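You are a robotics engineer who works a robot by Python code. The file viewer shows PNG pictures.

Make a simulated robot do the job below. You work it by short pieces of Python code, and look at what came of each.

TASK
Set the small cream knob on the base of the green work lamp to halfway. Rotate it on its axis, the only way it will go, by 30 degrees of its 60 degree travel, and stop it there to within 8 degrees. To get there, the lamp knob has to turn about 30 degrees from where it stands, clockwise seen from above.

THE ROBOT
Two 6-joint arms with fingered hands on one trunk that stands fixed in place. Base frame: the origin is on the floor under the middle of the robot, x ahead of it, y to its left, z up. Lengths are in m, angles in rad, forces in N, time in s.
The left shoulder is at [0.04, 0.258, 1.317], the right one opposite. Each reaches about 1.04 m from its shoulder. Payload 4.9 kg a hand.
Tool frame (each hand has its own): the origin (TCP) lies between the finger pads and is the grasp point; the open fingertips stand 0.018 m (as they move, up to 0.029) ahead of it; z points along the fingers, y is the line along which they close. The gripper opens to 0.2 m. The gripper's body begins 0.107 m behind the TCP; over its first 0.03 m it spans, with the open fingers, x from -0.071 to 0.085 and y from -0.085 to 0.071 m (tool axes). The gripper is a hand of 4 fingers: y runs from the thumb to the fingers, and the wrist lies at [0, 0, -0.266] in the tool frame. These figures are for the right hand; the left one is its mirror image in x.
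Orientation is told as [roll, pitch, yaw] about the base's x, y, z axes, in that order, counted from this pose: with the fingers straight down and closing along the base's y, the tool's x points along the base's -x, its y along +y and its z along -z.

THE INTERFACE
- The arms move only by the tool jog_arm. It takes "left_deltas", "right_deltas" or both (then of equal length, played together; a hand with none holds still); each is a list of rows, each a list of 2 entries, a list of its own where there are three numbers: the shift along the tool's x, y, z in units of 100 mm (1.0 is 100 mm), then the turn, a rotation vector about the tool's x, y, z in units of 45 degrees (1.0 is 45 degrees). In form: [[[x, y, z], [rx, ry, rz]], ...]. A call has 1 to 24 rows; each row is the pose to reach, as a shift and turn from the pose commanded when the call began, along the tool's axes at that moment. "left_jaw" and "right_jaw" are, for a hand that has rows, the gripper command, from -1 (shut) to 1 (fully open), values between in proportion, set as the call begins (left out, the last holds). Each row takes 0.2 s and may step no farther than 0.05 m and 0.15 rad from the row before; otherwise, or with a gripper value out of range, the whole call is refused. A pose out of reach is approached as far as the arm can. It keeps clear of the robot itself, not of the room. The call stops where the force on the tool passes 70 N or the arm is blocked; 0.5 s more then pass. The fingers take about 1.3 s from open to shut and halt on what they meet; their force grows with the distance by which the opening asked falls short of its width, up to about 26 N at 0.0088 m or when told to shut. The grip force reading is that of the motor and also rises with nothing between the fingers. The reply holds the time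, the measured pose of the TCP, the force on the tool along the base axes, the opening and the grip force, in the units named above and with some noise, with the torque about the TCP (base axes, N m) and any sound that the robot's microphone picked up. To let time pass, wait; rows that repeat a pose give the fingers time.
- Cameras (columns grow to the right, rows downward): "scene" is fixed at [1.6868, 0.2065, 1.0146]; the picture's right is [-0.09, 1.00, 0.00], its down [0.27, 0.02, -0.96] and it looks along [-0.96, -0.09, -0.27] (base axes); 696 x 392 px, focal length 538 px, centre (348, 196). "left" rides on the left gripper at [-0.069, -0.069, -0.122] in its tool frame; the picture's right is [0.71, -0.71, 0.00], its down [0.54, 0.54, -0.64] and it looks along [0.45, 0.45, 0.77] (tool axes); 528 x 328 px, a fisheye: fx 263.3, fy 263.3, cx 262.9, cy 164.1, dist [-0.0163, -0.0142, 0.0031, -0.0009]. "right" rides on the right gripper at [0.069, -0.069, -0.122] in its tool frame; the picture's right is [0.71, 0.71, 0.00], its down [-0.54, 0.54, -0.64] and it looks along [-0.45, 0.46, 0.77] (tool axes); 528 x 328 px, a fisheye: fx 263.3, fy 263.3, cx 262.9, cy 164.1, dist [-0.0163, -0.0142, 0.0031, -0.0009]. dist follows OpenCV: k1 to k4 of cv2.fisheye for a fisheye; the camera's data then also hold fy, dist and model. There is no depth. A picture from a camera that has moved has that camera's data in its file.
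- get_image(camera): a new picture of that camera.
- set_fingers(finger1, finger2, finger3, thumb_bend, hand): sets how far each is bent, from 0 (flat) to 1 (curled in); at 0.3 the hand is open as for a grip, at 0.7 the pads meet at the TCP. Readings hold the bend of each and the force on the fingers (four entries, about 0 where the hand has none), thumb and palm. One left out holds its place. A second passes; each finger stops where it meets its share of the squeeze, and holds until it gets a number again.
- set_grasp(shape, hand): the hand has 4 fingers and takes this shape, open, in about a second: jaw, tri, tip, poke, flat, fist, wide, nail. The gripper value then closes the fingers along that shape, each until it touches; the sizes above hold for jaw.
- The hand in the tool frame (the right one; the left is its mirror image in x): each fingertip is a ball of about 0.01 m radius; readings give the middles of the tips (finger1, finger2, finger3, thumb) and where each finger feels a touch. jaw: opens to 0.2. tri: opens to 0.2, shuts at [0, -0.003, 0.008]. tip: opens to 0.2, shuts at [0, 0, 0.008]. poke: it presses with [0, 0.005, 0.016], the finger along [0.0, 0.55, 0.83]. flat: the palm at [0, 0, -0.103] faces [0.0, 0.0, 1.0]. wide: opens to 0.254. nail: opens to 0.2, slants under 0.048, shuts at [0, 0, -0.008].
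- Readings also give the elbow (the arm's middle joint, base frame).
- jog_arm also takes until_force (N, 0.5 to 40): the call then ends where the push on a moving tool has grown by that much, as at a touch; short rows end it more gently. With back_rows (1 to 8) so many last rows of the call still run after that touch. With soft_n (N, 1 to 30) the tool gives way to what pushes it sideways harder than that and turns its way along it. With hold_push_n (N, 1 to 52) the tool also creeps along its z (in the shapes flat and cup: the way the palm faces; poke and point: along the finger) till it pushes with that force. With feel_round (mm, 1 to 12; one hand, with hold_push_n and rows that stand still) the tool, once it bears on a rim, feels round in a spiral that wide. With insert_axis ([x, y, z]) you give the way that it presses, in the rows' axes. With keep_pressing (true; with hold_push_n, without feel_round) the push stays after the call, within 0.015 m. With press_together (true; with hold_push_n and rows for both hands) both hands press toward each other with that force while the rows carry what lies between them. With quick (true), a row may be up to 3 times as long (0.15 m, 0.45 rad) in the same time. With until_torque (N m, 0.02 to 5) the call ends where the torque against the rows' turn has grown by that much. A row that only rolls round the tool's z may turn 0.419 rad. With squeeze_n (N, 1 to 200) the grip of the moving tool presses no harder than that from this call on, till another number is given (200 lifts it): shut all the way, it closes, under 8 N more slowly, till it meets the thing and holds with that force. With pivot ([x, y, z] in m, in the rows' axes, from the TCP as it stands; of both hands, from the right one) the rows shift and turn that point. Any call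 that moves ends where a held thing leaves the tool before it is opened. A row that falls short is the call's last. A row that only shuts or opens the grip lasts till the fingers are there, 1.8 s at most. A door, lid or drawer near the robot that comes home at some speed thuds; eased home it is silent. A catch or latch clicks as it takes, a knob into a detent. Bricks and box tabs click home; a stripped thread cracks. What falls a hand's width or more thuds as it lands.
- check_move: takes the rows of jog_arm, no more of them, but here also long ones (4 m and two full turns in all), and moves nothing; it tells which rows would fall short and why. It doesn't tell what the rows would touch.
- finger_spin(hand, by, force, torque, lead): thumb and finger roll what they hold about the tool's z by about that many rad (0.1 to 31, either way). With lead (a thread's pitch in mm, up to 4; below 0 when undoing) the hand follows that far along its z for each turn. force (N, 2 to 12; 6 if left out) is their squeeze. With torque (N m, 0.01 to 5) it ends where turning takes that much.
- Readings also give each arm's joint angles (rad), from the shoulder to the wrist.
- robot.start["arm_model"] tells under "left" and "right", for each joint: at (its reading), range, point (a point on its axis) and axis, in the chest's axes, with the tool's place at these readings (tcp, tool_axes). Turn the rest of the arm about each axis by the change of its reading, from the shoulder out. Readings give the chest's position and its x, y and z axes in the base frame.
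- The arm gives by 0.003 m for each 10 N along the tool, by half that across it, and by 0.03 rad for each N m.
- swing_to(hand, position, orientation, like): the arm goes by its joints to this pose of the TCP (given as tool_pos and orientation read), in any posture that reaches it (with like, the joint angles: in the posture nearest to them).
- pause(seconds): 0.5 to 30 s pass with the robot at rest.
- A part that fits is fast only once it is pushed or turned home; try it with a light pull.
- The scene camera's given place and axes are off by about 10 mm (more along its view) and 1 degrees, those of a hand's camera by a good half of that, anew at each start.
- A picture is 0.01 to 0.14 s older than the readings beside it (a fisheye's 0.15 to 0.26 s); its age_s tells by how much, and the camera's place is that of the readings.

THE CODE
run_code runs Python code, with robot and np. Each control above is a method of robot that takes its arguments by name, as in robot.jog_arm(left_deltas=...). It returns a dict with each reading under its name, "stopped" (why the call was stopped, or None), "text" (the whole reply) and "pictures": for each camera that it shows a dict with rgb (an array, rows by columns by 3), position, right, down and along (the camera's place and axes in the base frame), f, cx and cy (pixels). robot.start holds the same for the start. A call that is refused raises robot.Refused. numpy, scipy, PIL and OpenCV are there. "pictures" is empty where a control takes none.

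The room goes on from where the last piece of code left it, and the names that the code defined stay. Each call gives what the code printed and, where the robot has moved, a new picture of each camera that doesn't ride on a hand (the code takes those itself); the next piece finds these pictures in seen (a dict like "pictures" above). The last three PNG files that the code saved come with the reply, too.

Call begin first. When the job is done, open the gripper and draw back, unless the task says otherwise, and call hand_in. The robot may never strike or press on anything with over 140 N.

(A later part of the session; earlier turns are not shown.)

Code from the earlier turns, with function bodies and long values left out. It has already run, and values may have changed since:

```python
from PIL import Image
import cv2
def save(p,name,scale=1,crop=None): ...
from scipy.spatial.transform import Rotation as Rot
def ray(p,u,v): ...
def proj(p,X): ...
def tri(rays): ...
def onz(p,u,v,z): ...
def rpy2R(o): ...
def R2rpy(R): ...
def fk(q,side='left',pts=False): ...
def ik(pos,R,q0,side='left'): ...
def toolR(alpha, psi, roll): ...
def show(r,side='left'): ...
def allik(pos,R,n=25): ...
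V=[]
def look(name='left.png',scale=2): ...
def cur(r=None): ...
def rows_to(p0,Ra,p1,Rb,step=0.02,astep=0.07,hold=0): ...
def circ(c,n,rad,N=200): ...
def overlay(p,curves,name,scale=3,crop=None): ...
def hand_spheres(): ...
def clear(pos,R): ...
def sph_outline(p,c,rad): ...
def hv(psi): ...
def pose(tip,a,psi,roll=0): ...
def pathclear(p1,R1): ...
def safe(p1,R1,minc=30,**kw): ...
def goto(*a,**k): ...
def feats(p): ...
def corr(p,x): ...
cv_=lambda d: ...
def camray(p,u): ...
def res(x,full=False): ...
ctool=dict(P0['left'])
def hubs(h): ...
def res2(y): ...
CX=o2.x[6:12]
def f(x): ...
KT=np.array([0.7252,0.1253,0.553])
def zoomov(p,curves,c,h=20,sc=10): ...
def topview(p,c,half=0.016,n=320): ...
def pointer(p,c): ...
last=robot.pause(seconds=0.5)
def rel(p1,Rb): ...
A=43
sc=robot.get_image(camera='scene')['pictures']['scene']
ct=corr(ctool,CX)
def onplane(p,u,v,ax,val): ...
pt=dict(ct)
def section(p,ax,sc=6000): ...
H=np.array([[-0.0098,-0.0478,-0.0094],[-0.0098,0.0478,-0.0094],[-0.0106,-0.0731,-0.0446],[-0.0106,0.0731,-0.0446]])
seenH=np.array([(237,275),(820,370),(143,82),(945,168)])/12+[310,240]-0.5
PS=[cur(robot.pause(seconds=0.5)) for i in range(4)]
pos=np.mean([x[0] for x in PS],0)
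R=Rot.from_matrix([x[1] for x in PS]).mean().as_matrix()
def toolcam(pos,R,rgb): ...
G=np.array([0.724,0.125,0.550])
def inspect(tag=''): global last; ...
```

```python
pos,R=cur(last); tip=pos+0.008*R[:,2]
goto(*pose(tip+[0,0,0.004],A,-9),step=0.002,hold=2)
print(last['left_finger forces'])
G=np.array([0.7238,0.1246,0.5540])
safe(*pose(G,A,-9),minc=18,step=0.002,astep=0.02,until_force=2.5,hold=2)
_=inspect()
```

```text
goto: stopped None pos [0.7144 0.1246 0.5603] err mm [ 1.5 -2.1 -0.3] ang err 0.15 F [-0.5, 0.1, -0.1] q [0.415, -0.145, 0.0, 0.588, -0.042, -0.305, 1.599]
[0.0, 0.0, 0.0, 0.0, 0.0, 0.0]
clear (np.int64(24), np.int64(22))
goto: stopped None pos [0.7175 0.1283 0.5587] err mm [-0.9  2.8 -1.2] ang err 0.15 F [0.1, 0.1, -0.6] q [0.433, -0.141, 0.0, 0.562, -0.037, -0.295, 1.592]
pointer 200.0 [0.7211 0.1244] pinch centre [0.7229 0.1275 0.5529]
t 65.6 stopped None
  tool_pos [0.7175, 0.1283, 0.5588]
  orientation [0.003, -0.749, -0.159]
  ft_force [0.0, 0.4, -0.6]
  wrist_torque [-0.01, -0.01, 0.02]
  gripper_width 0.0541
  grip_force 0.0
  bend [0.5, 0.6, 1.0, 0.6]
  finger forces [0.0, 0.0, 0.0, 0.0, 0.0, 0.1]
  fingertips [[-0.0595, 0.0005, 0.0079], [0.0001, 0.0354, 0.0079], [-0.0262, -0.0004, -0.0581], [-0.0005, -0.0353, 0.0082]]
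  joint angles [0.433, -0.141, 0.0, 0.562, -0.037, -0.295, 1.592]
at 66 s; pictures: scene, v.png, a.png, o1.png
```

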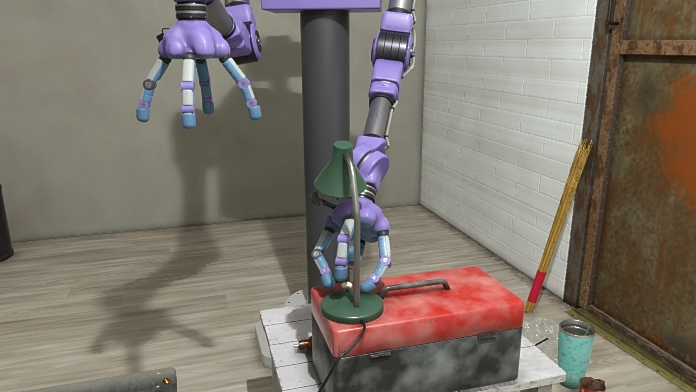

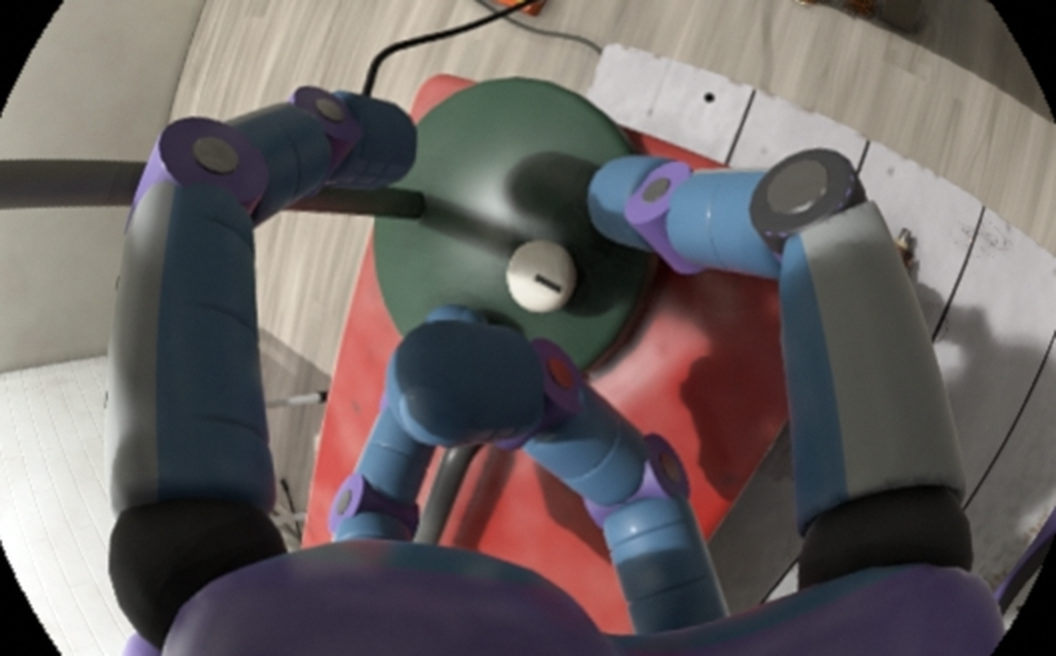

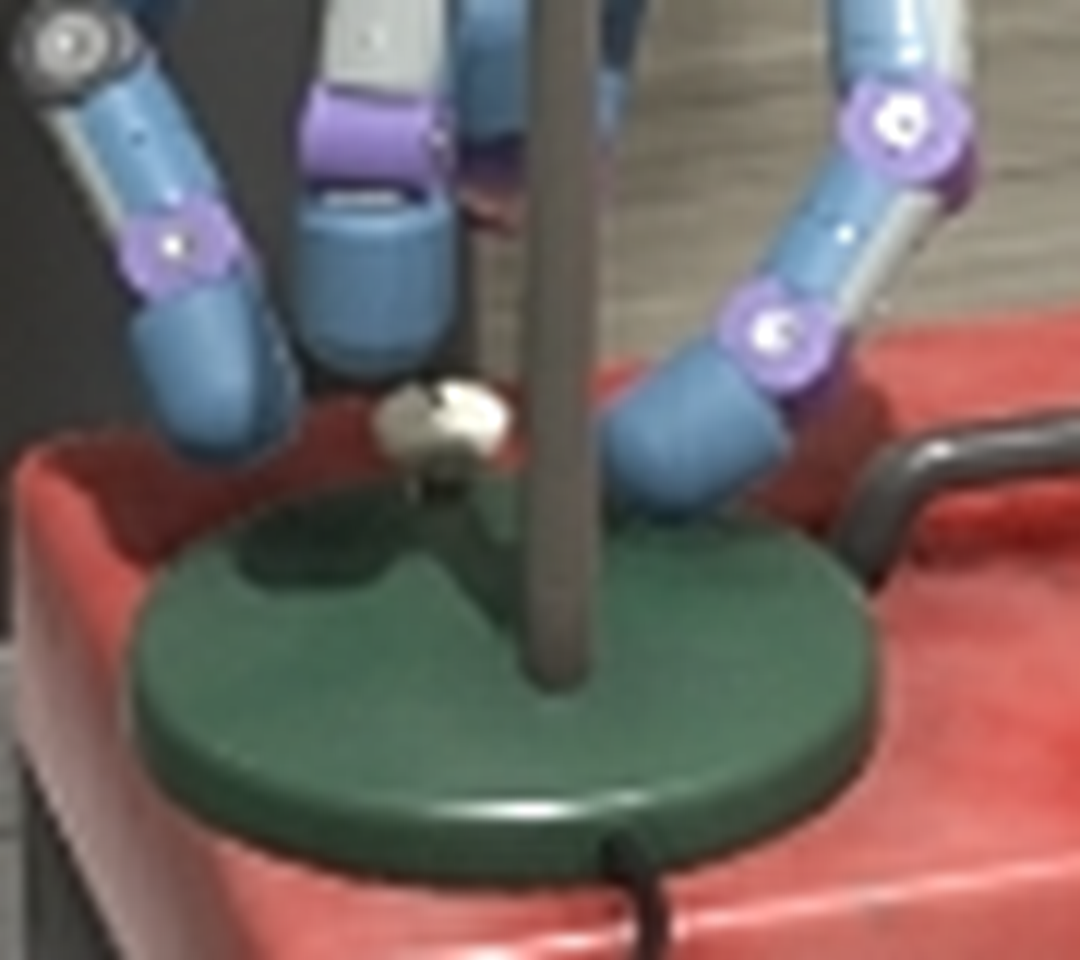

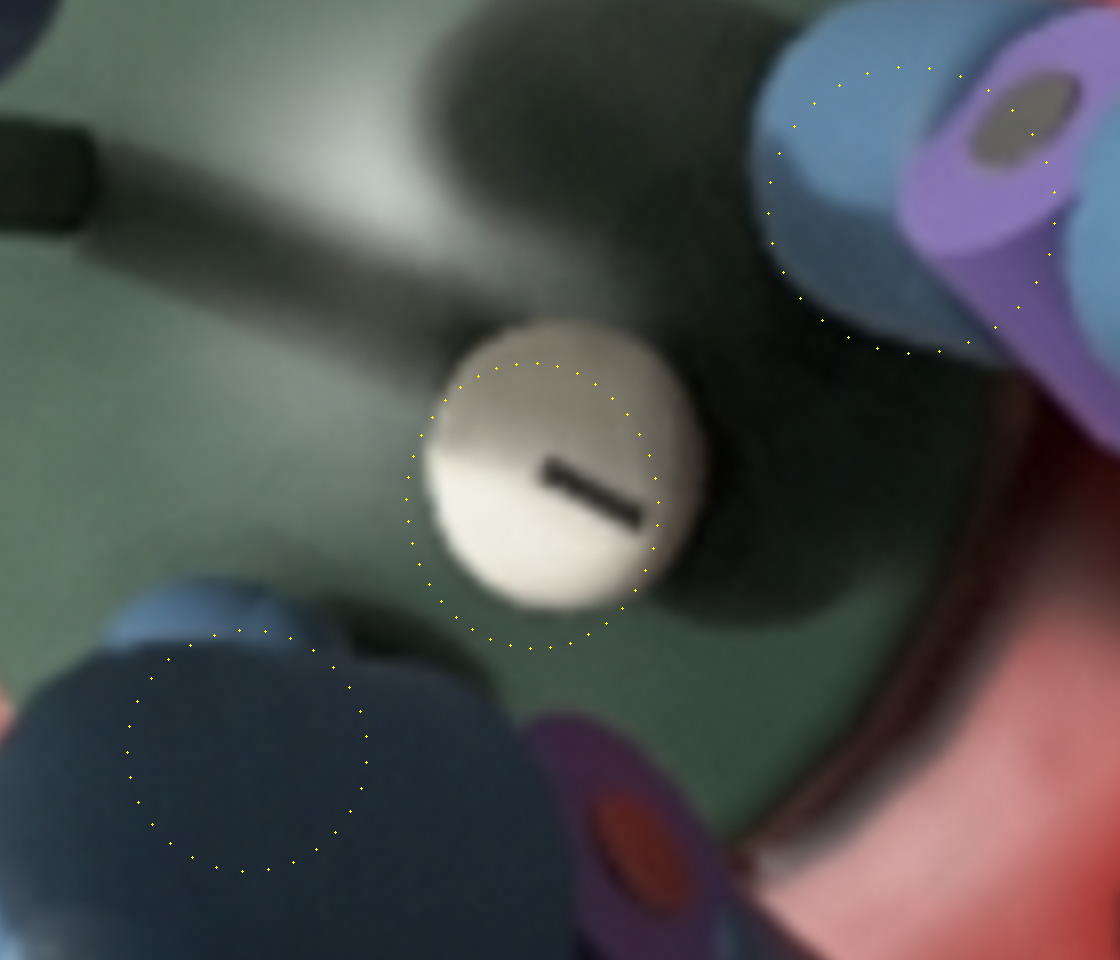

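```python
def nudge(d,**kw):
    global last
    pos,R=cur(last); d=R.T@np.array(d)*10
    last=robot.jog_arm(left_deltas=[[(d/2).tolist(),[0,0,0]]]+[[d.tolist(),[0,0,0]]]*3,**kw)
    pos,R=cur(last); print('tip',pos+0.008*R[:,2],last['stopped'],last['left_ft_force'])
nudge([0.0015,-0.002,0.0005],squeeze_n=5)
r=robot.set_fingers(hand='left',finger2=0.635,thumb_bend=0.635); show(r)
_=inspect()
```

```text
tip [0.7259 0.1233 0.5544] None [-0.3, 0.7, 0.6]
t 67.7 stopped None
  tool_pos [0.7203, 0.1243, 0.5601]
  orientation [0.003, -0.749, -0.159]
  ft_force [0.3, -0.5, 0.6]
  wrist_torque [0.0, 0.04, 0.02]
  gripper_width 0.0509
  grip_force 0.0
  bend [0.5, 0.62, 1.0, 0.63]
  finger forces [0.0, 0.1, 0.1, 0.0, 0.0, 0.0]
  fingertips [[-0.0595, 0.0005, 0.0079], [0.0, 0.0289, 0.0089], [-0.0262, -0.0004, -0.0581], [0.0002, -0.0276, 0.0078]]
  joint angles [0.443, -0.143, 0.0, 0.546, -0.051, -0.29, 1.604]
pointer 199.2 [0.7231 0.1354] pinch centre [0.7257 0.1234 0.5543]
t 68.7 stopped None
  tool_pos [0.7203, 0.1242, 0.5602]
  orientation [0.003, -0.749, -0.159]
  ft_force [-0.1, 0.3, -0.5]
  wrist_torque [-0.01, 0.03, 0.0]
  gripper_width 0.0509
  grip_force 0.1
  bend [0.5, 0.63, 1.0, 0.63]
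  finger forces [0.1, 0.0, 0.0, 0.0, 0.0, 0.0]
  fingertips [[-0.0595, 0.0005, 0.0079], [0.0001, 0.0282, 0.0081], [-0.0262, -0.0004, -0.0581], [0.0002, -0.0276, 0.0078]]
  joint angles [0.443, -0.143, 0.0, 0.546, -0.051, -0.29, 1.604]
at 69 s; pictures: scene, v.png, a.png, o1.png
```

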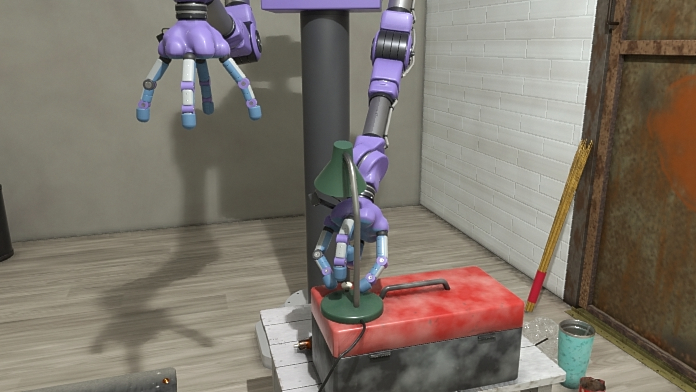

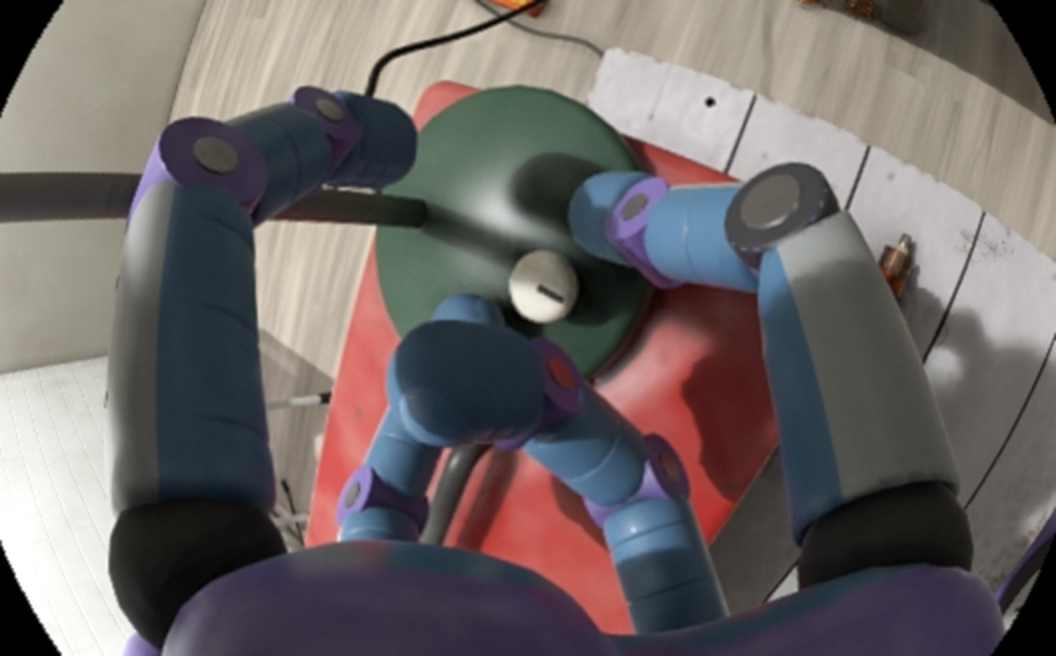

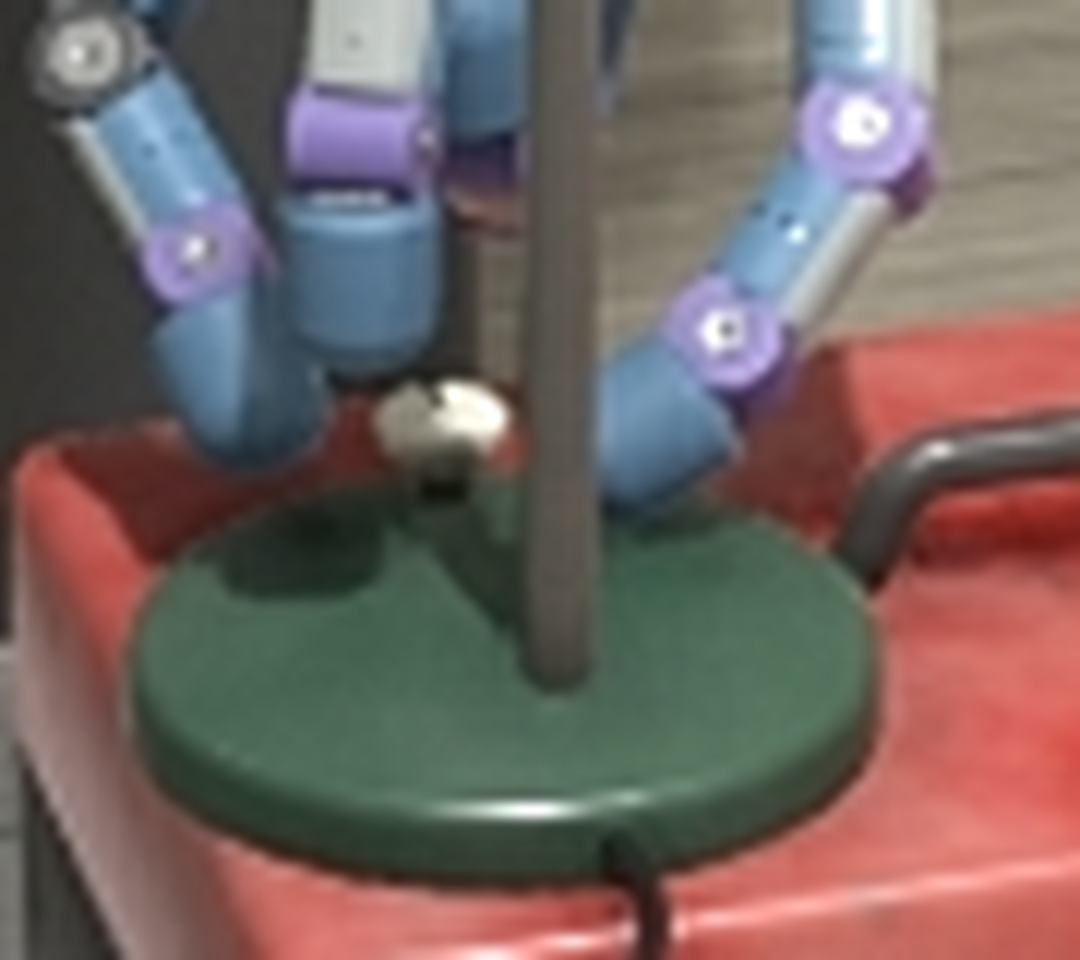

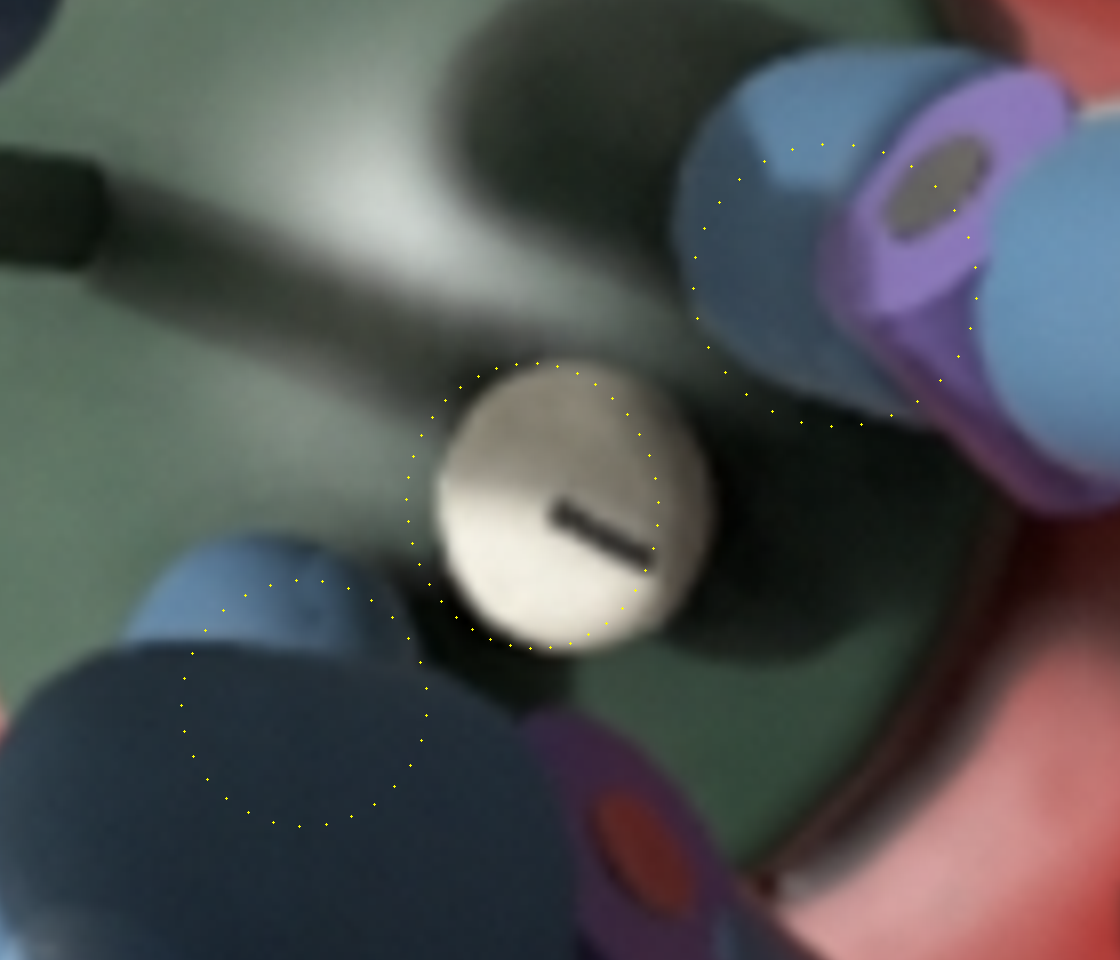

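```python
def pointer(p,c):
    im,X,Y=topview(p,c); g=im.astype(float).mean(2)
    bg=cv2.morphologyEx(g.astype(np.float32),cv2.MORPH_CLOSE,cv2.getStructuringElement(cv2.MORPH_ELLIPSE,(45,45)))
    w=np.clip((bg-g)/(bg+1e-6)-0.25,0,None)*(np.hypot(X,Y)<0.012)*(bg>70)
    n,lab=cv2.connectedComponents((w>0).astype(np.uint8)); k=1+np.argmax([(w*np.exp(-(np.hypot(X+0.003,Y)/0.005)**2))[lab==i].sum() for i in range(1,n)]); w=w*(lab==k)
    m=np.array([(w*X).sum(),(w*Y).sum()])/w.sum(); D=np.stack([X-m[0],Y-m[1]]); C=np.einsum('iab,jab,ab->ij',D,D,w)/w.sum()
    e=np.linalg.eigh(C)[1][:,1]; e=e*np.sign(-e[0])
    return np.degrees(np.arctan2(e[1],e[0]))%360,m+c[:2],im
print([round(pointer(corr(v,CX),KT)[0],1) for v in V[4:]])
TOP0=pointer(corr(V[-1],CX),KT)[2]
nudge([-0.0006,0.0006,-0.0008],squeeze_n=5)
r=robot.set_fingers(hand='left',finger2=0.72,thumb_bend=0.72); print(r['text'][:800])
_=inspect(); print([l for l in last['text'].split('\n') if 'touch' in l])
```

```text
[np.float64(199.3), np.float64(200.9), np.float64(201.1), np.float64(200.6), np.float64(200.6), np.float64(199.9), np.float64(199.9)]
tip [0.7223 0.125  0.554 ] None [-0.1, -0.5, 0.8]
t: 70.8
left_tool_pos: [0.7169, 0.1255, 0.5599]
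left_orientation: [0.003, -0.749, -0.16]
left_ft_force: [0.0, -0.7, 1.0]
left_mean force: [-0.28, 0.29, 0.6]
left_wrist_torque: [0.02, 0.02, -0.01]
left_gripper_width: 0.0475
left_grip_force: 0.9
left_shape: fingers
left_bend: [0.5, 0.64, 1.0, 0.66]
left_finger forces: [0.0, 0.8, 0.1, 0.0, 0.8, 0.0]
left_fingertips: [[-0.0595, 0.0005, 0.0079], [-0.0002, 0.0247, 0.0081], [-0.0262, -0.0004, -0.0581], [0.0001, -0.0183, 0.0065]]
left_touch: [-, [0.0055, 0.0231, 0.0187], -, [0.0018, -0.0099, 0.0091]]
left_joint angles: [0.442, -0.145, 0.0, 0.548, -0.054, -0.29, 1.606]
left_elbow: [0.2264, 0.2037, 0.9944]
right_tool_pos: [0.6332, -0.182, 0.8838]
right_orientation: [-0.001, -0.001, 0.17]
right_ft_force: [-0.2, 0.5, -0.1]
right_mean force: [-0.19, 0.
pointer 200.5 [0.7211 0.1234] pinch centre [0.7238 0.1232 0.5548]
t 71.8 stopped None
  tool_pos [0.7184, 0.124, 0.5607]
  orientation [0.003, -0.749, -0.16]
  ft_force [-0.2, -1.3, 0.0]
  wrist_torque [-0.03, -0.02, 0.02]
  gripper_width 0.0473
  grip_force 1.5
  bend [0.5, 0.64, 1.0, 0.66]
  finger forces [0.0, 0.8, 0.0, 0.0, 2.0, 0.0]
  fingertips [[-0.0595, 0.0005, 0.0079], [-0.0002, 0.0247, 0.0081], [-0.0262, -0.0004, -0.0581], [-0.0002, -0.0161, 0.0075]]
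  joint angles [0.442, -0.145, 0.0, 0.548, -0.052, -0.29, 1.606]
['left_touch: [-, [0.0065, 0.0234, 0.019], -, [0.0018, -0.0094, 0.0081]]']
at 72 s; pictures: scene, v.png, a.png, o1.png
```

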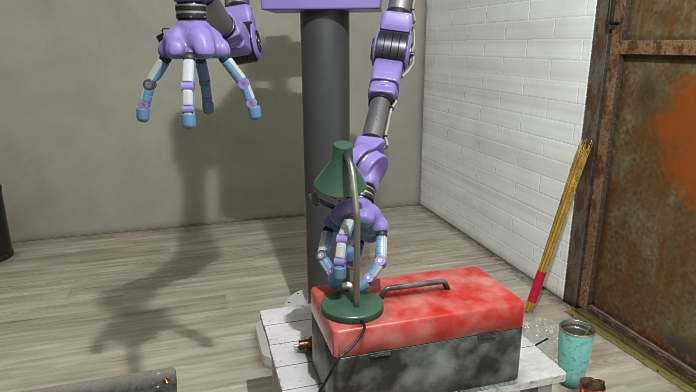

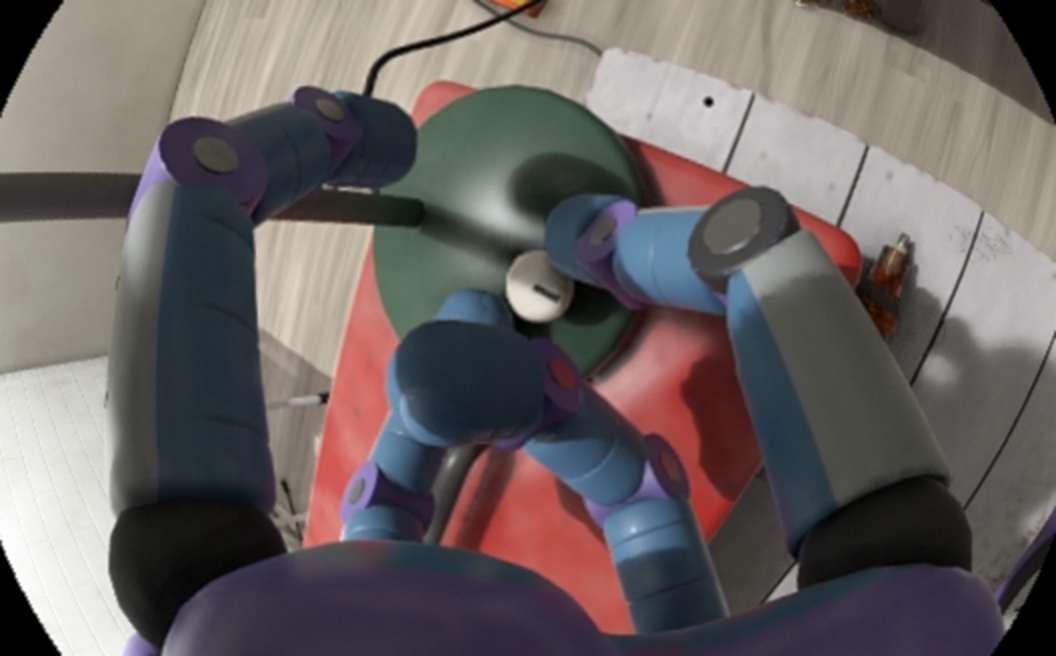

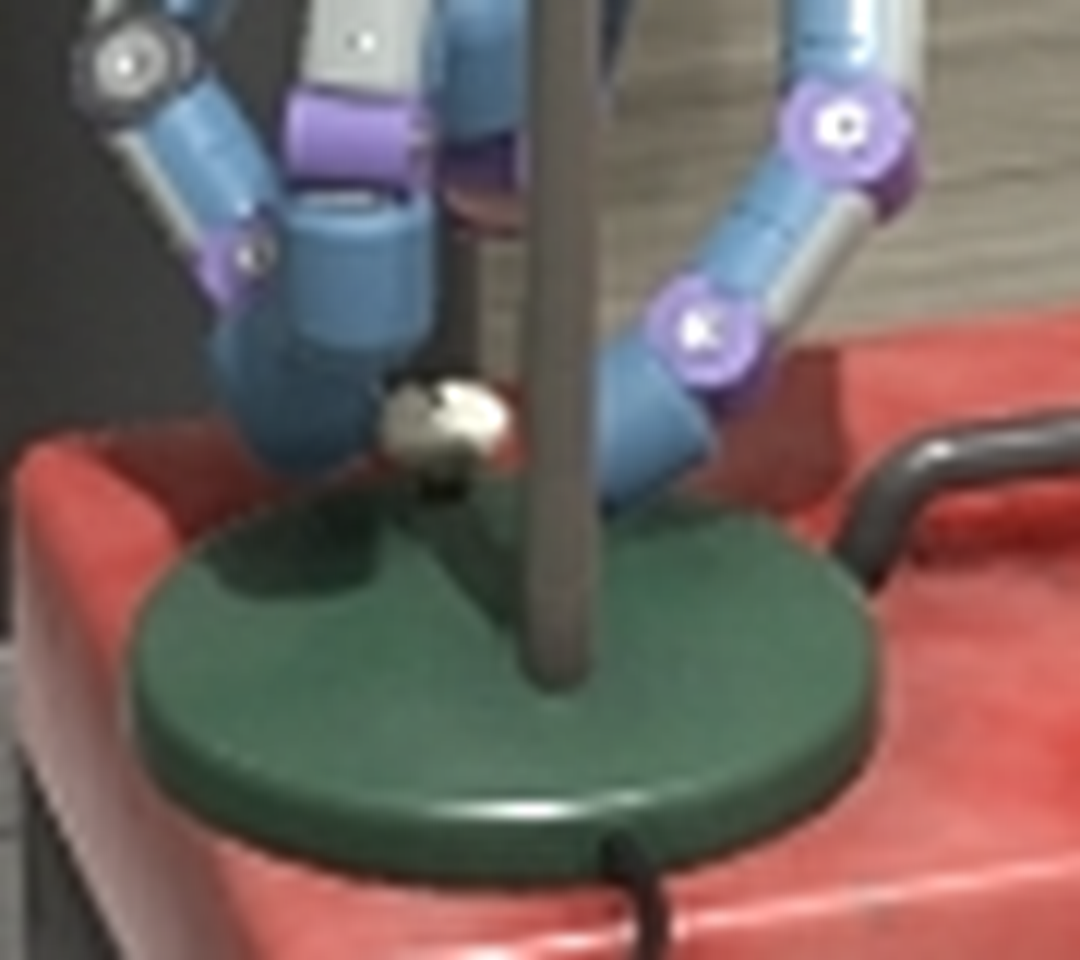

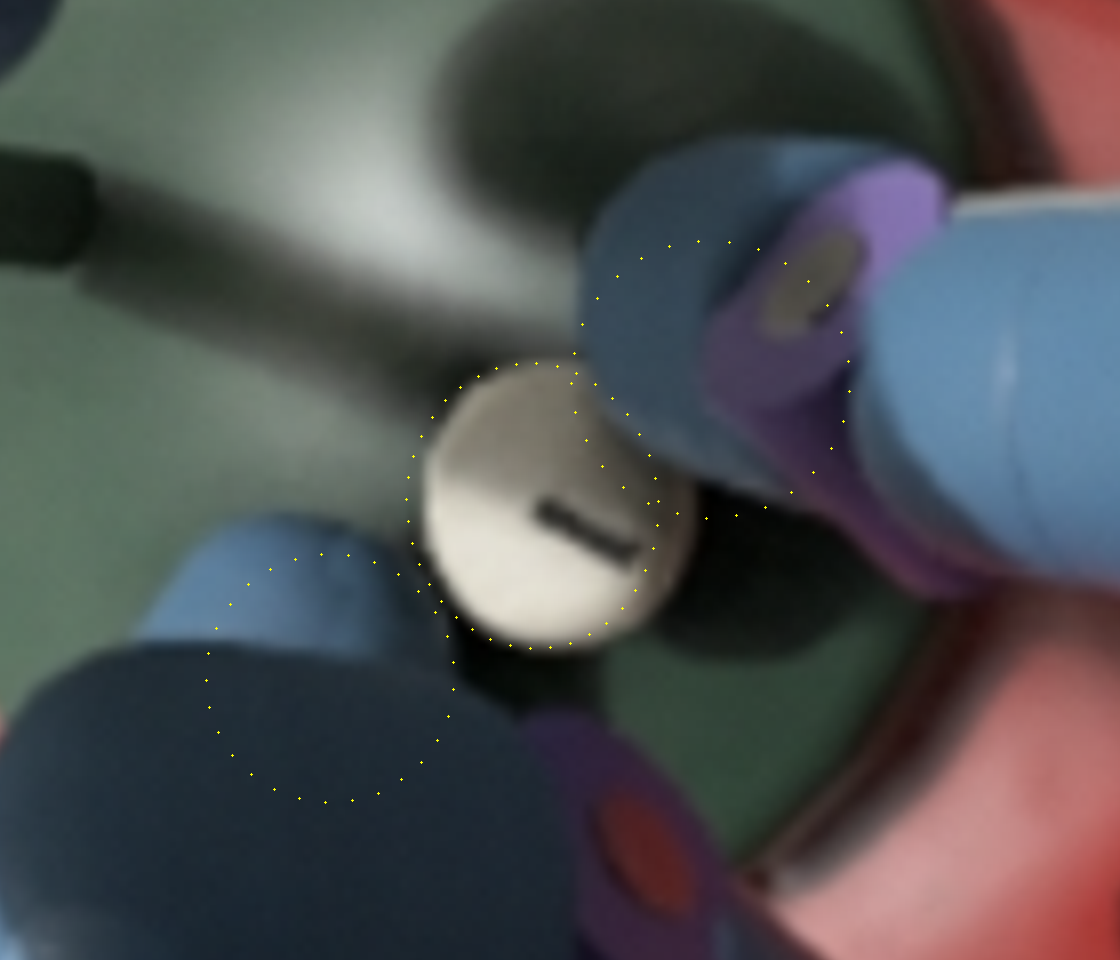

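```python
def touch(r): 
    print('forces',r['left_finger forces'],'F',r['left_ft_force'],'M',r['left_wrist_torque'],'tips',r['left_fingertips'][1],r['left_fingertips'][3],[l for l in r['text'].split('\n') if 'touch' in l or 'reach' in l or 'sound' in l])
r=robot.set_fingers(hand='left',finger2=0.625,thumb_bend=0.625); touch(r)
nudge([0,0,0.0018],squeeze_n=5)
r=robot.set_fingers(hand='left',finger2=0.72,thumb_bend=0.72); touch(r)
r=robot.pause(seconds=1.5); touch(r)
_=inspect(); touch(last)
```

```text
forces [0.1, 0.0, 0.0, 0.0, 0.0, 0.0] F [-0.4, -0.6, 0.6] M [-0.01, 0.02, 0.02] tips [-0.0001, 0.029, 0.0081] [0.0005, -0.026, 0.0084] []
tip [0.7247 0.1251 0.5554] None [0.6, 1.0, 0.2]
forces [0.1, 0.0, 0.0, 0.1, 0.0, 0.1] F [0.1, 0.4, -0.3] M [-0.01, 0.02, -0.01] tips [0.0, 0.024, 0.0083] [0.0004, -0.0207, 0.0078] []
forces [0.0, 1.2, 0.1, 0.0, 2.2, 0.0] F [-0.8, -1.4, 1.1] M [-0.03, 0.0, 0.01] tips [0.0001, 0.0204, 0.0089] [0.0001, -0.0173, 0.0077] ['left_touch: [-, [0.0027, 0.0126, 0.0105], -, [0.0017, -0.0103, 0.0103]]']
pointer 202.0 [0.7218 0.1246] pinch centre [0.7246 0.1249 0.5557]
t 77.7 stopped None
  tool_pos [0.7192, 0.1257, 0.5616]
  orientation [0.003, -0.749, -0.159]
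  ft_force [-1.1, -1.1, 2.0]
  wrist_torque [0.02, 0.01, 0.01]
  gripper_width 0.0473
  grip_force 1.7
  bend [0.5, 0.66, 1.0, 0.67]
  finger forces [0.1, 1.3, 0.0, 0.0, 2.3, 0.1]
  fingertips [[-0.0595, 0.0005, 0.0079], [0.0001, 0.0204, 0.0089], [-0.0262, -0.0004, -0.0581], [0.0001, -0.0173, 0.0077]]
  joint angles [0.436, -0.145, 0.0, 0.56, -0.045, -0.297, 1.602]
forces [0.1, 1.3, 0.0, 0.0, 2.3, 0.1] F [-1.1, -1.1, 2.0] M [0.02, 0.01, 0.01] tips [0.0001, 0.0204, 0.0089] [0.0001, -0.0173, 0.0077] ['left_touch: [-, [0.0032, 0.012, 0.0101], -, [0.0023, -0.0098, 0.0105]]']
at 78 s; pictures: scene, v.png, a.png, o1.png
```

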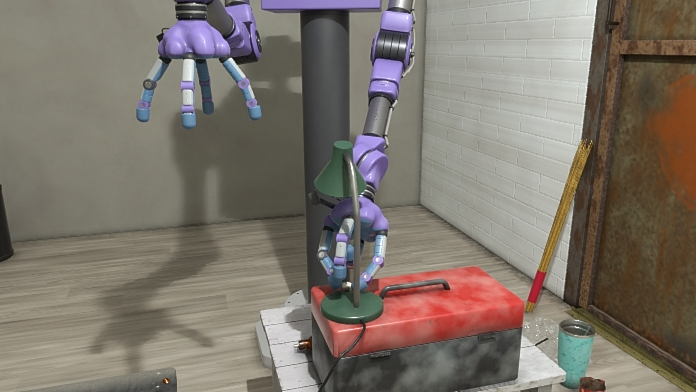

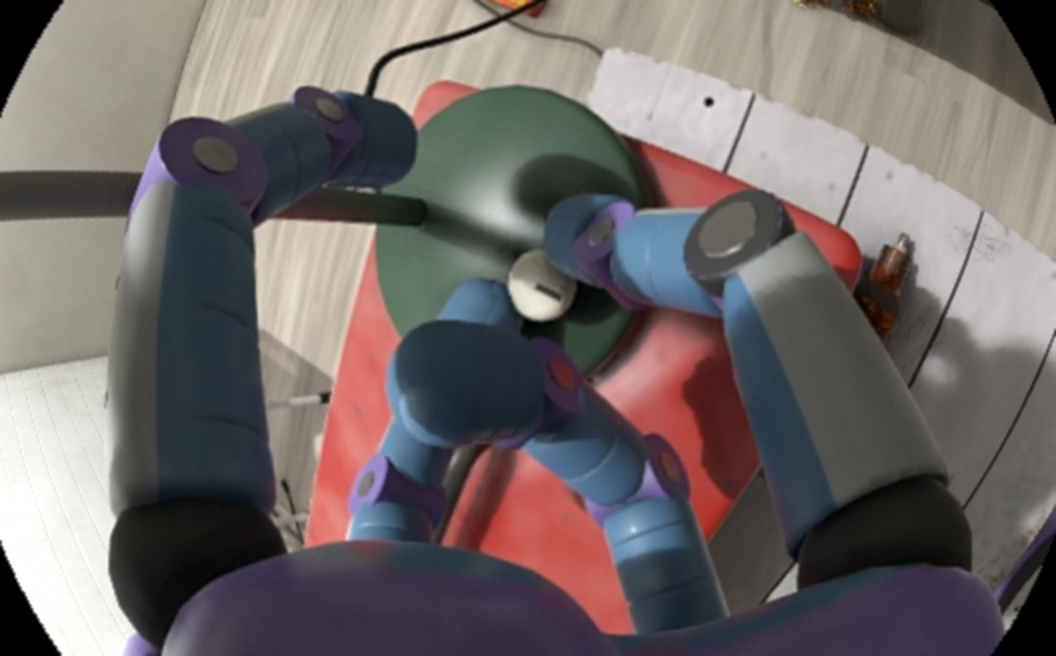

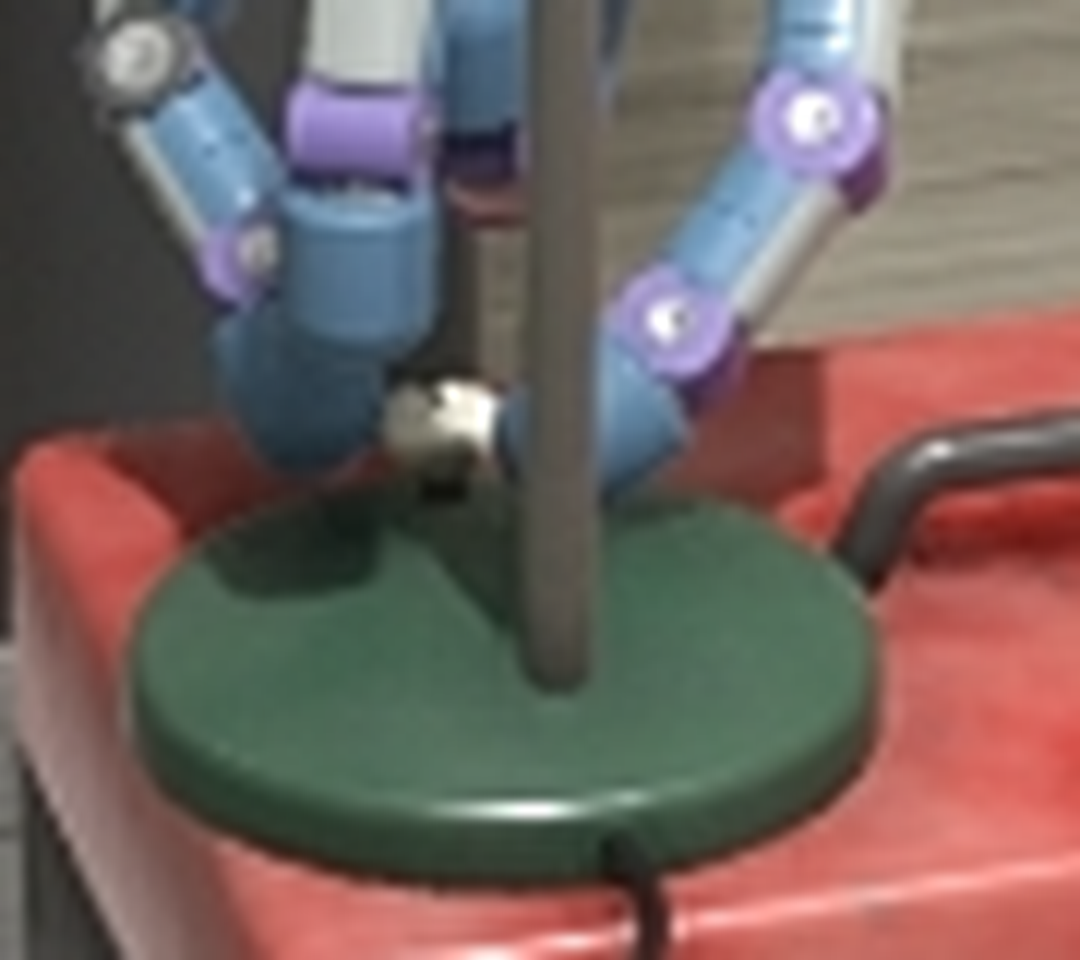

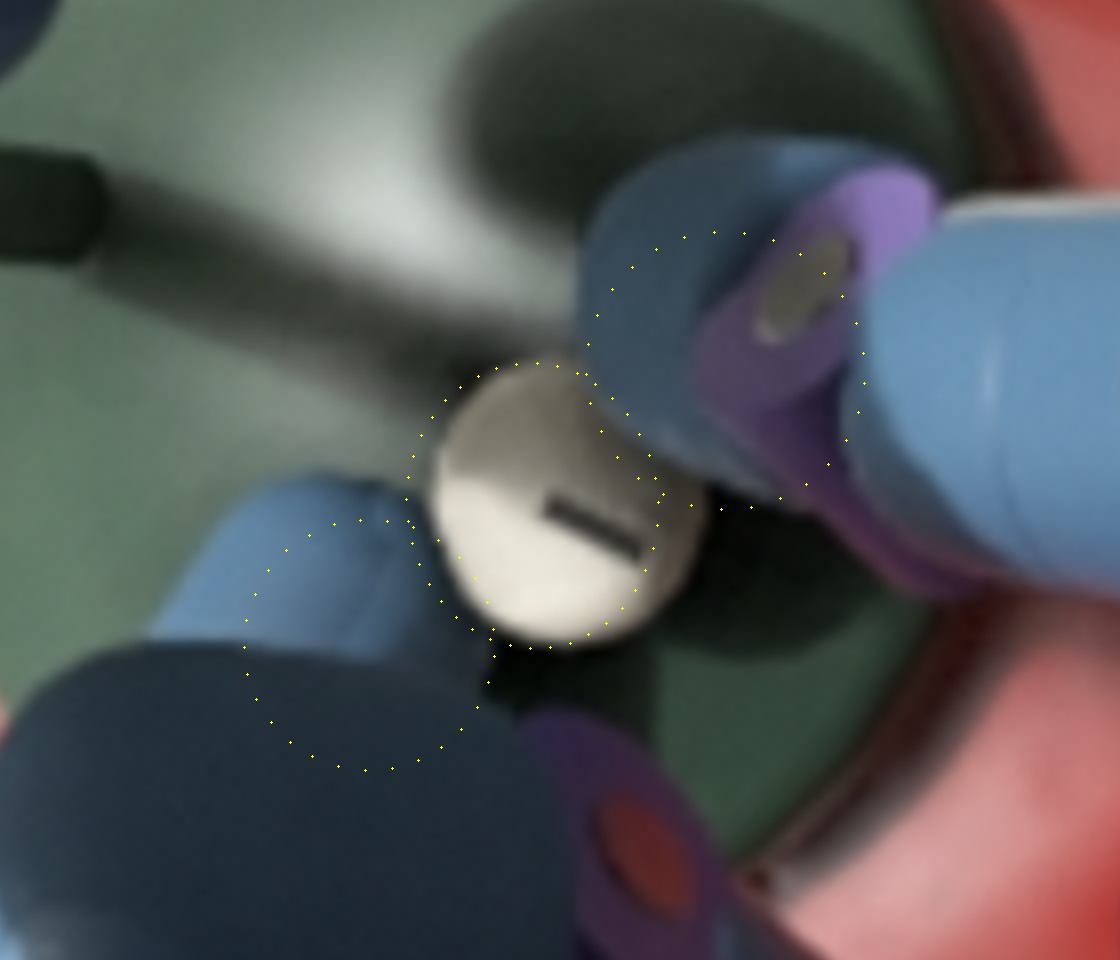

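```python
last=robot.jog_arm(left_deltas=[[[0,0,0],[0,0,0]]]*2,squeeze_n=10); touch(last)
r=robot.set_fingers(hand='left',finger2=0.76,thumb_bend=0.76); touch(r)
last=robot.pause(seconds=1.0); touch(last)
def turn(deg,piv=(0.0025,0.001,0.0103),step=1.0,**kw):
    global last
    pos,R=cur(last); ax=R.T@np.array([0,0,1.]); n=int(np.ceil(abs(deg)/step))
    rows=[[[0,0,0],(ax*deg*(i+1)/n/45).tolist()] for i in range(n)]
    last=robot.jog_arm(left_deltas=rows+[rows[-1]]*2,pivot=list(piv),**kw)
    print('stopped',last['stopped'],'yaw',round(np.degrees(last['left_orientation'][2]),1),last['left_joint angles']); touch(last)
turn(-8,until_force=5)
_=inspect(); touch(last)
```

```text
forces [0.0, 1.2, 0.0, 0.0, 2.4, 0.1] F [-1.6, -1.5, 1.2] M [0.0, -0.02, 0.01] tips [0.0001, 0.0204, 0.0089] [0.0001, -0.0173, 0.0077] ['left_touch: [-, [0.0034, 0.0127, 0.0101], -, [0.0026, -0.0105, 0.0099]]']
forces [0.0, 3.4, 0.0, 0.1, 5.5, 0.0] F [-2.1, -1.3, 2.2] M [-0.05, 0.0, -0.06] tips [0.0001, 0.0204, 0.0089] [-0.0002, -0.0163, 0.0084] ['left_touch: [-, [0.0031, 0.0119, 0.01], -, [0.0016, -0.0087, 0.0113]]']
forces [0.0, 3.4, 0.0, 0.0, 5.6, 0.0] F [-0.9, -0.5, 2.2] M [-0.03, 0.03, -0.04] tips [0.0001, 0.0204, 0.0089] [-0.0002, -0.0163, 0.0084] ['left_touch: [-, [0.0035, 0.0131, 0.0103], -, [0.0022, -0.0095, 0.0106]]']
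stopped None yaw -16.8 [0.445, -0.11, 0.0, 0.557, 0.424, -0.337, 1.082]
forces [0.1, 2.6, 0.0, 0.1, 4.3, 0.0] F [-0.6, -0.2, 0.9] M [-0.05, -0.01, 0.02] tips [0.0003, 0.0195, 0.0079] [-0.0002, -0.0163, 0.0084] ['left_touch: [-, [0.003, 0.0124, 0.0097], -, [0.0033, -0.01, 0.0113]]']
pointer 200.8 [0.7211 0.1236] pinch centre [0.7238 0.124  0.5572]
t 83.2 stopped None
  tool_pos [0.7186, 0.1256, 0.563]
  orientation [-0.002, -0.755, -0.293]
  ft_force [-0.1, -1.9, 2.1]
  wrist_torque [-0.03, -0.01, 0.02]
  gripper_width 0.0468
  grip_force 3.4
  bend [0.5, 0.66, 1.0, 0.68]
  finger forces [0.0, 2.6, 0.0, 0.0, 4.6, 0.1]
  fingertips [[-0.0595, 0.0005, 0.0079], [0.0003, 0.0195, 0.0079], [-0.0262, -0.0004, -0.0581], [-0.0002, -0.0163, 0.0084]]
  joint angles [0.443, -0.11, 0.0, 0.559, 0.424, -0.337, 1.082]
forces [0.0, 2.6, 0.0, 0.0, 4.6, 0.1] F [-0.1, -1.9, 2.1] M [-0.03, -0.01, 0.02] tips [0.0003, 0.0195, 0.0079] [-0.0002, -0.0163, 0.0084] ['left_touch: [-, [0.0029, 0.0124, 0.0101], -, [0.0029, -0.01, 0.011]]']
at 83 s; pictures: scene, v.png, a.png, o1.png
```

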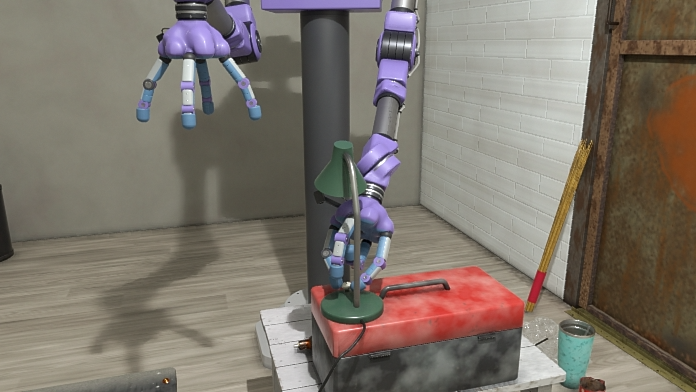

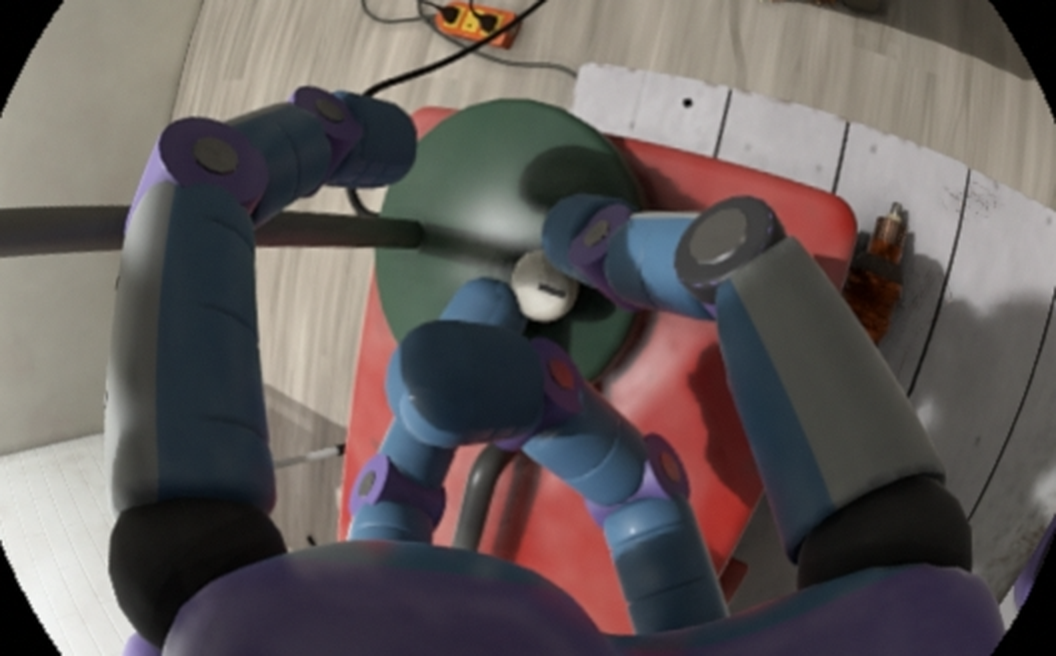

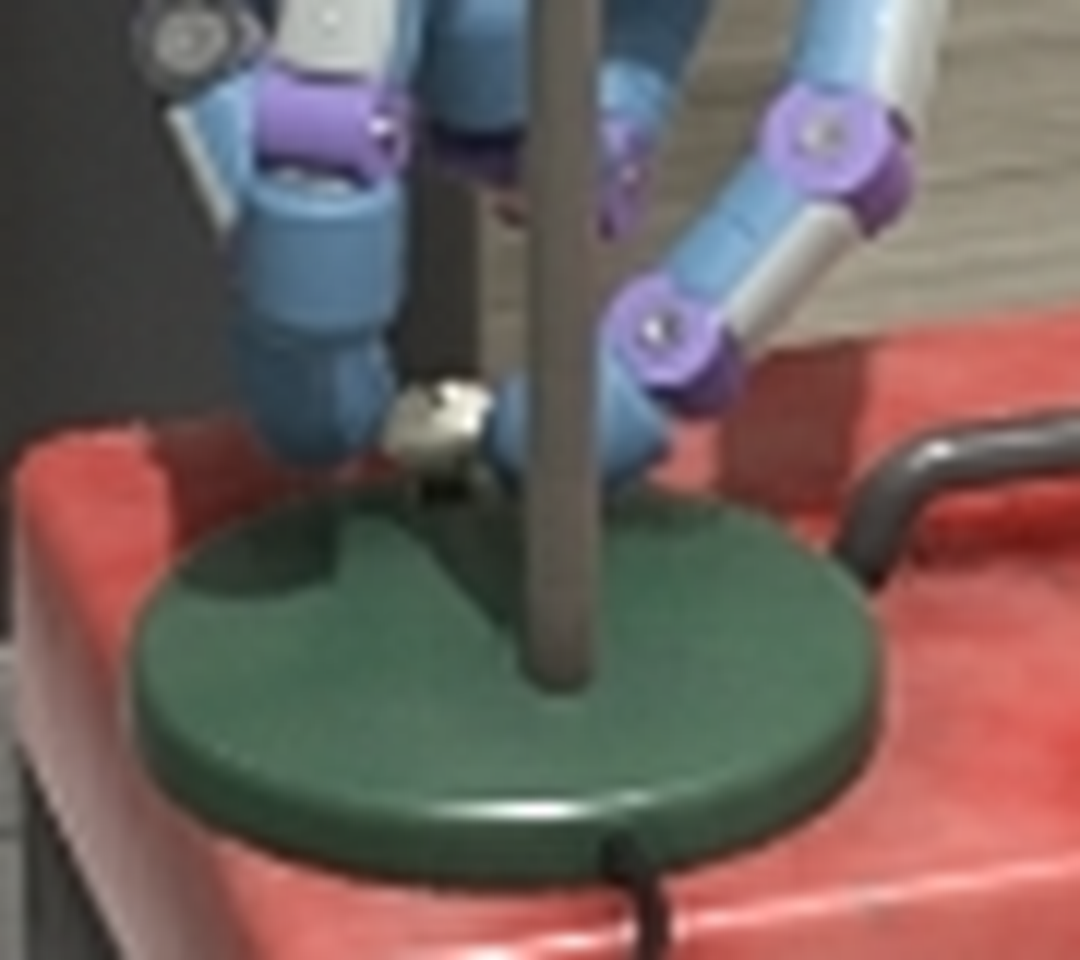

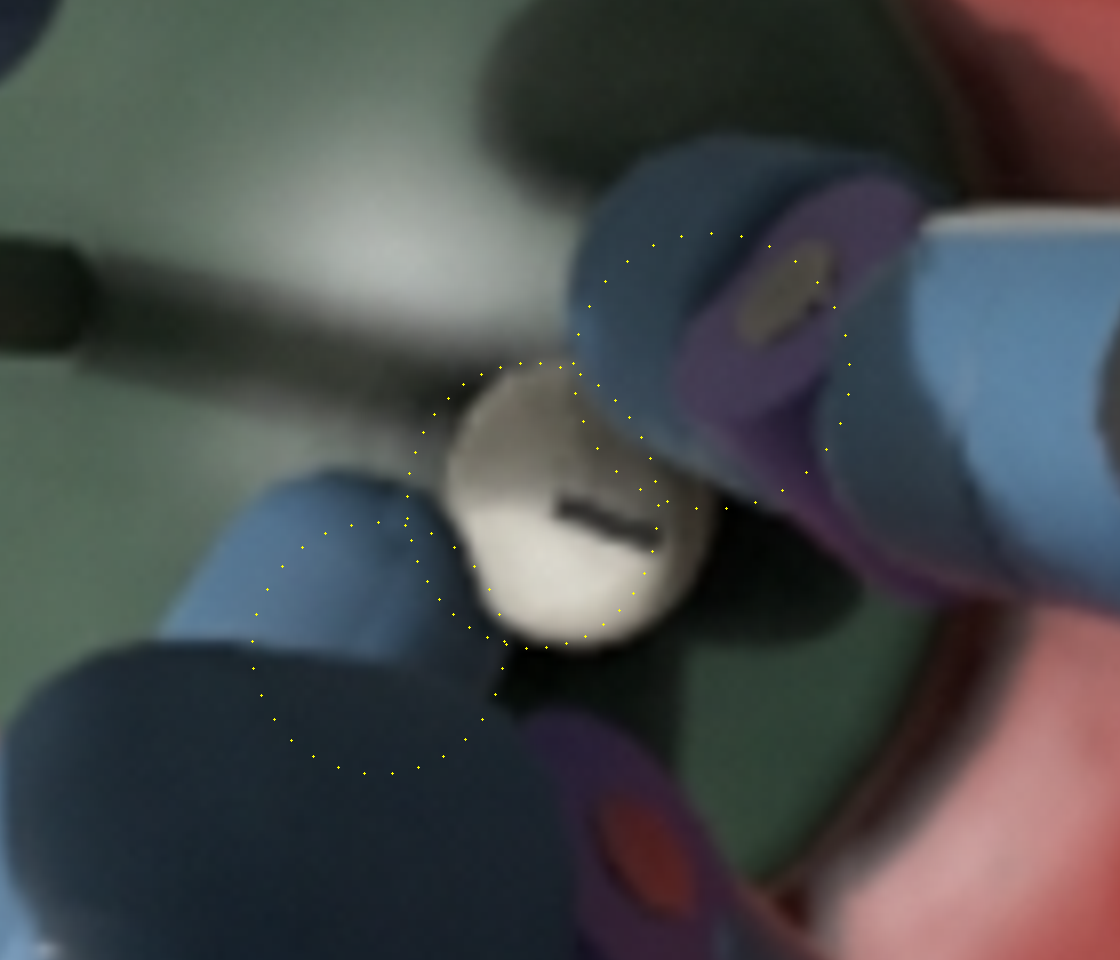

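```python
def ft(n=16):
    global last
    F=[];Mm=[];Tt=[];ff=[]
    for i in range(n):
        last=robot.pause(seconds=0.5); F.append(last['left_ft_force']);Mm.append(last['left_wrist_torque']); ff.append(last['left_finger forces'])
        Tt.append(last.get('left_touch'))
    print('F',np.mean(F,0).round(2),'M',np.mean(Mm,0).round(3),'+-',(np.std(Mm,0)/n**.5).round(3),'fing',np.mean(ff,0).round(1)); return Tt
Tt=ft(); print(Tt[:3]); touch(last)
ims=[pointer(corr(v,CX),KT)[2] for v in V[-4:]]
Image.fromarray(np.hstack(ims)).save('t.png')
```

```text
F [-0.11 -1.52  1.51] M [-0.034 -0.002  0.011] +- [0.004 0.005 0.005] fing [0.1 2.6 0.  0.  4.4 0. ]
[[None, [0.0027, 0.012, 0.01], None, [0.0034, -0.0098, 0.0107]], [None, [0.0041, 0.0118, 0.0097], None, [0.0031, -0.0105, 0.0101]], [None, [0.0025, 0.0117, 0.0092], None, [0.0036, -0.0097, 0.0107]]]
forces [0.0, 2.8, 0.0, 0.1, 4.3, 0.1] F [0.0, -1.3, 1.8] M [-0.01, -0.02, 0.02] tips [0.0003, 0.0195, 0.0079] [-0.0002, -0.0163, 0.0084] ['left_touch: [-, [0.0033, 0.0122, 0.0109], -, [0.0024, -0.0109, 0.0105]]']
at 91 s; pictures: scene, t.png
```

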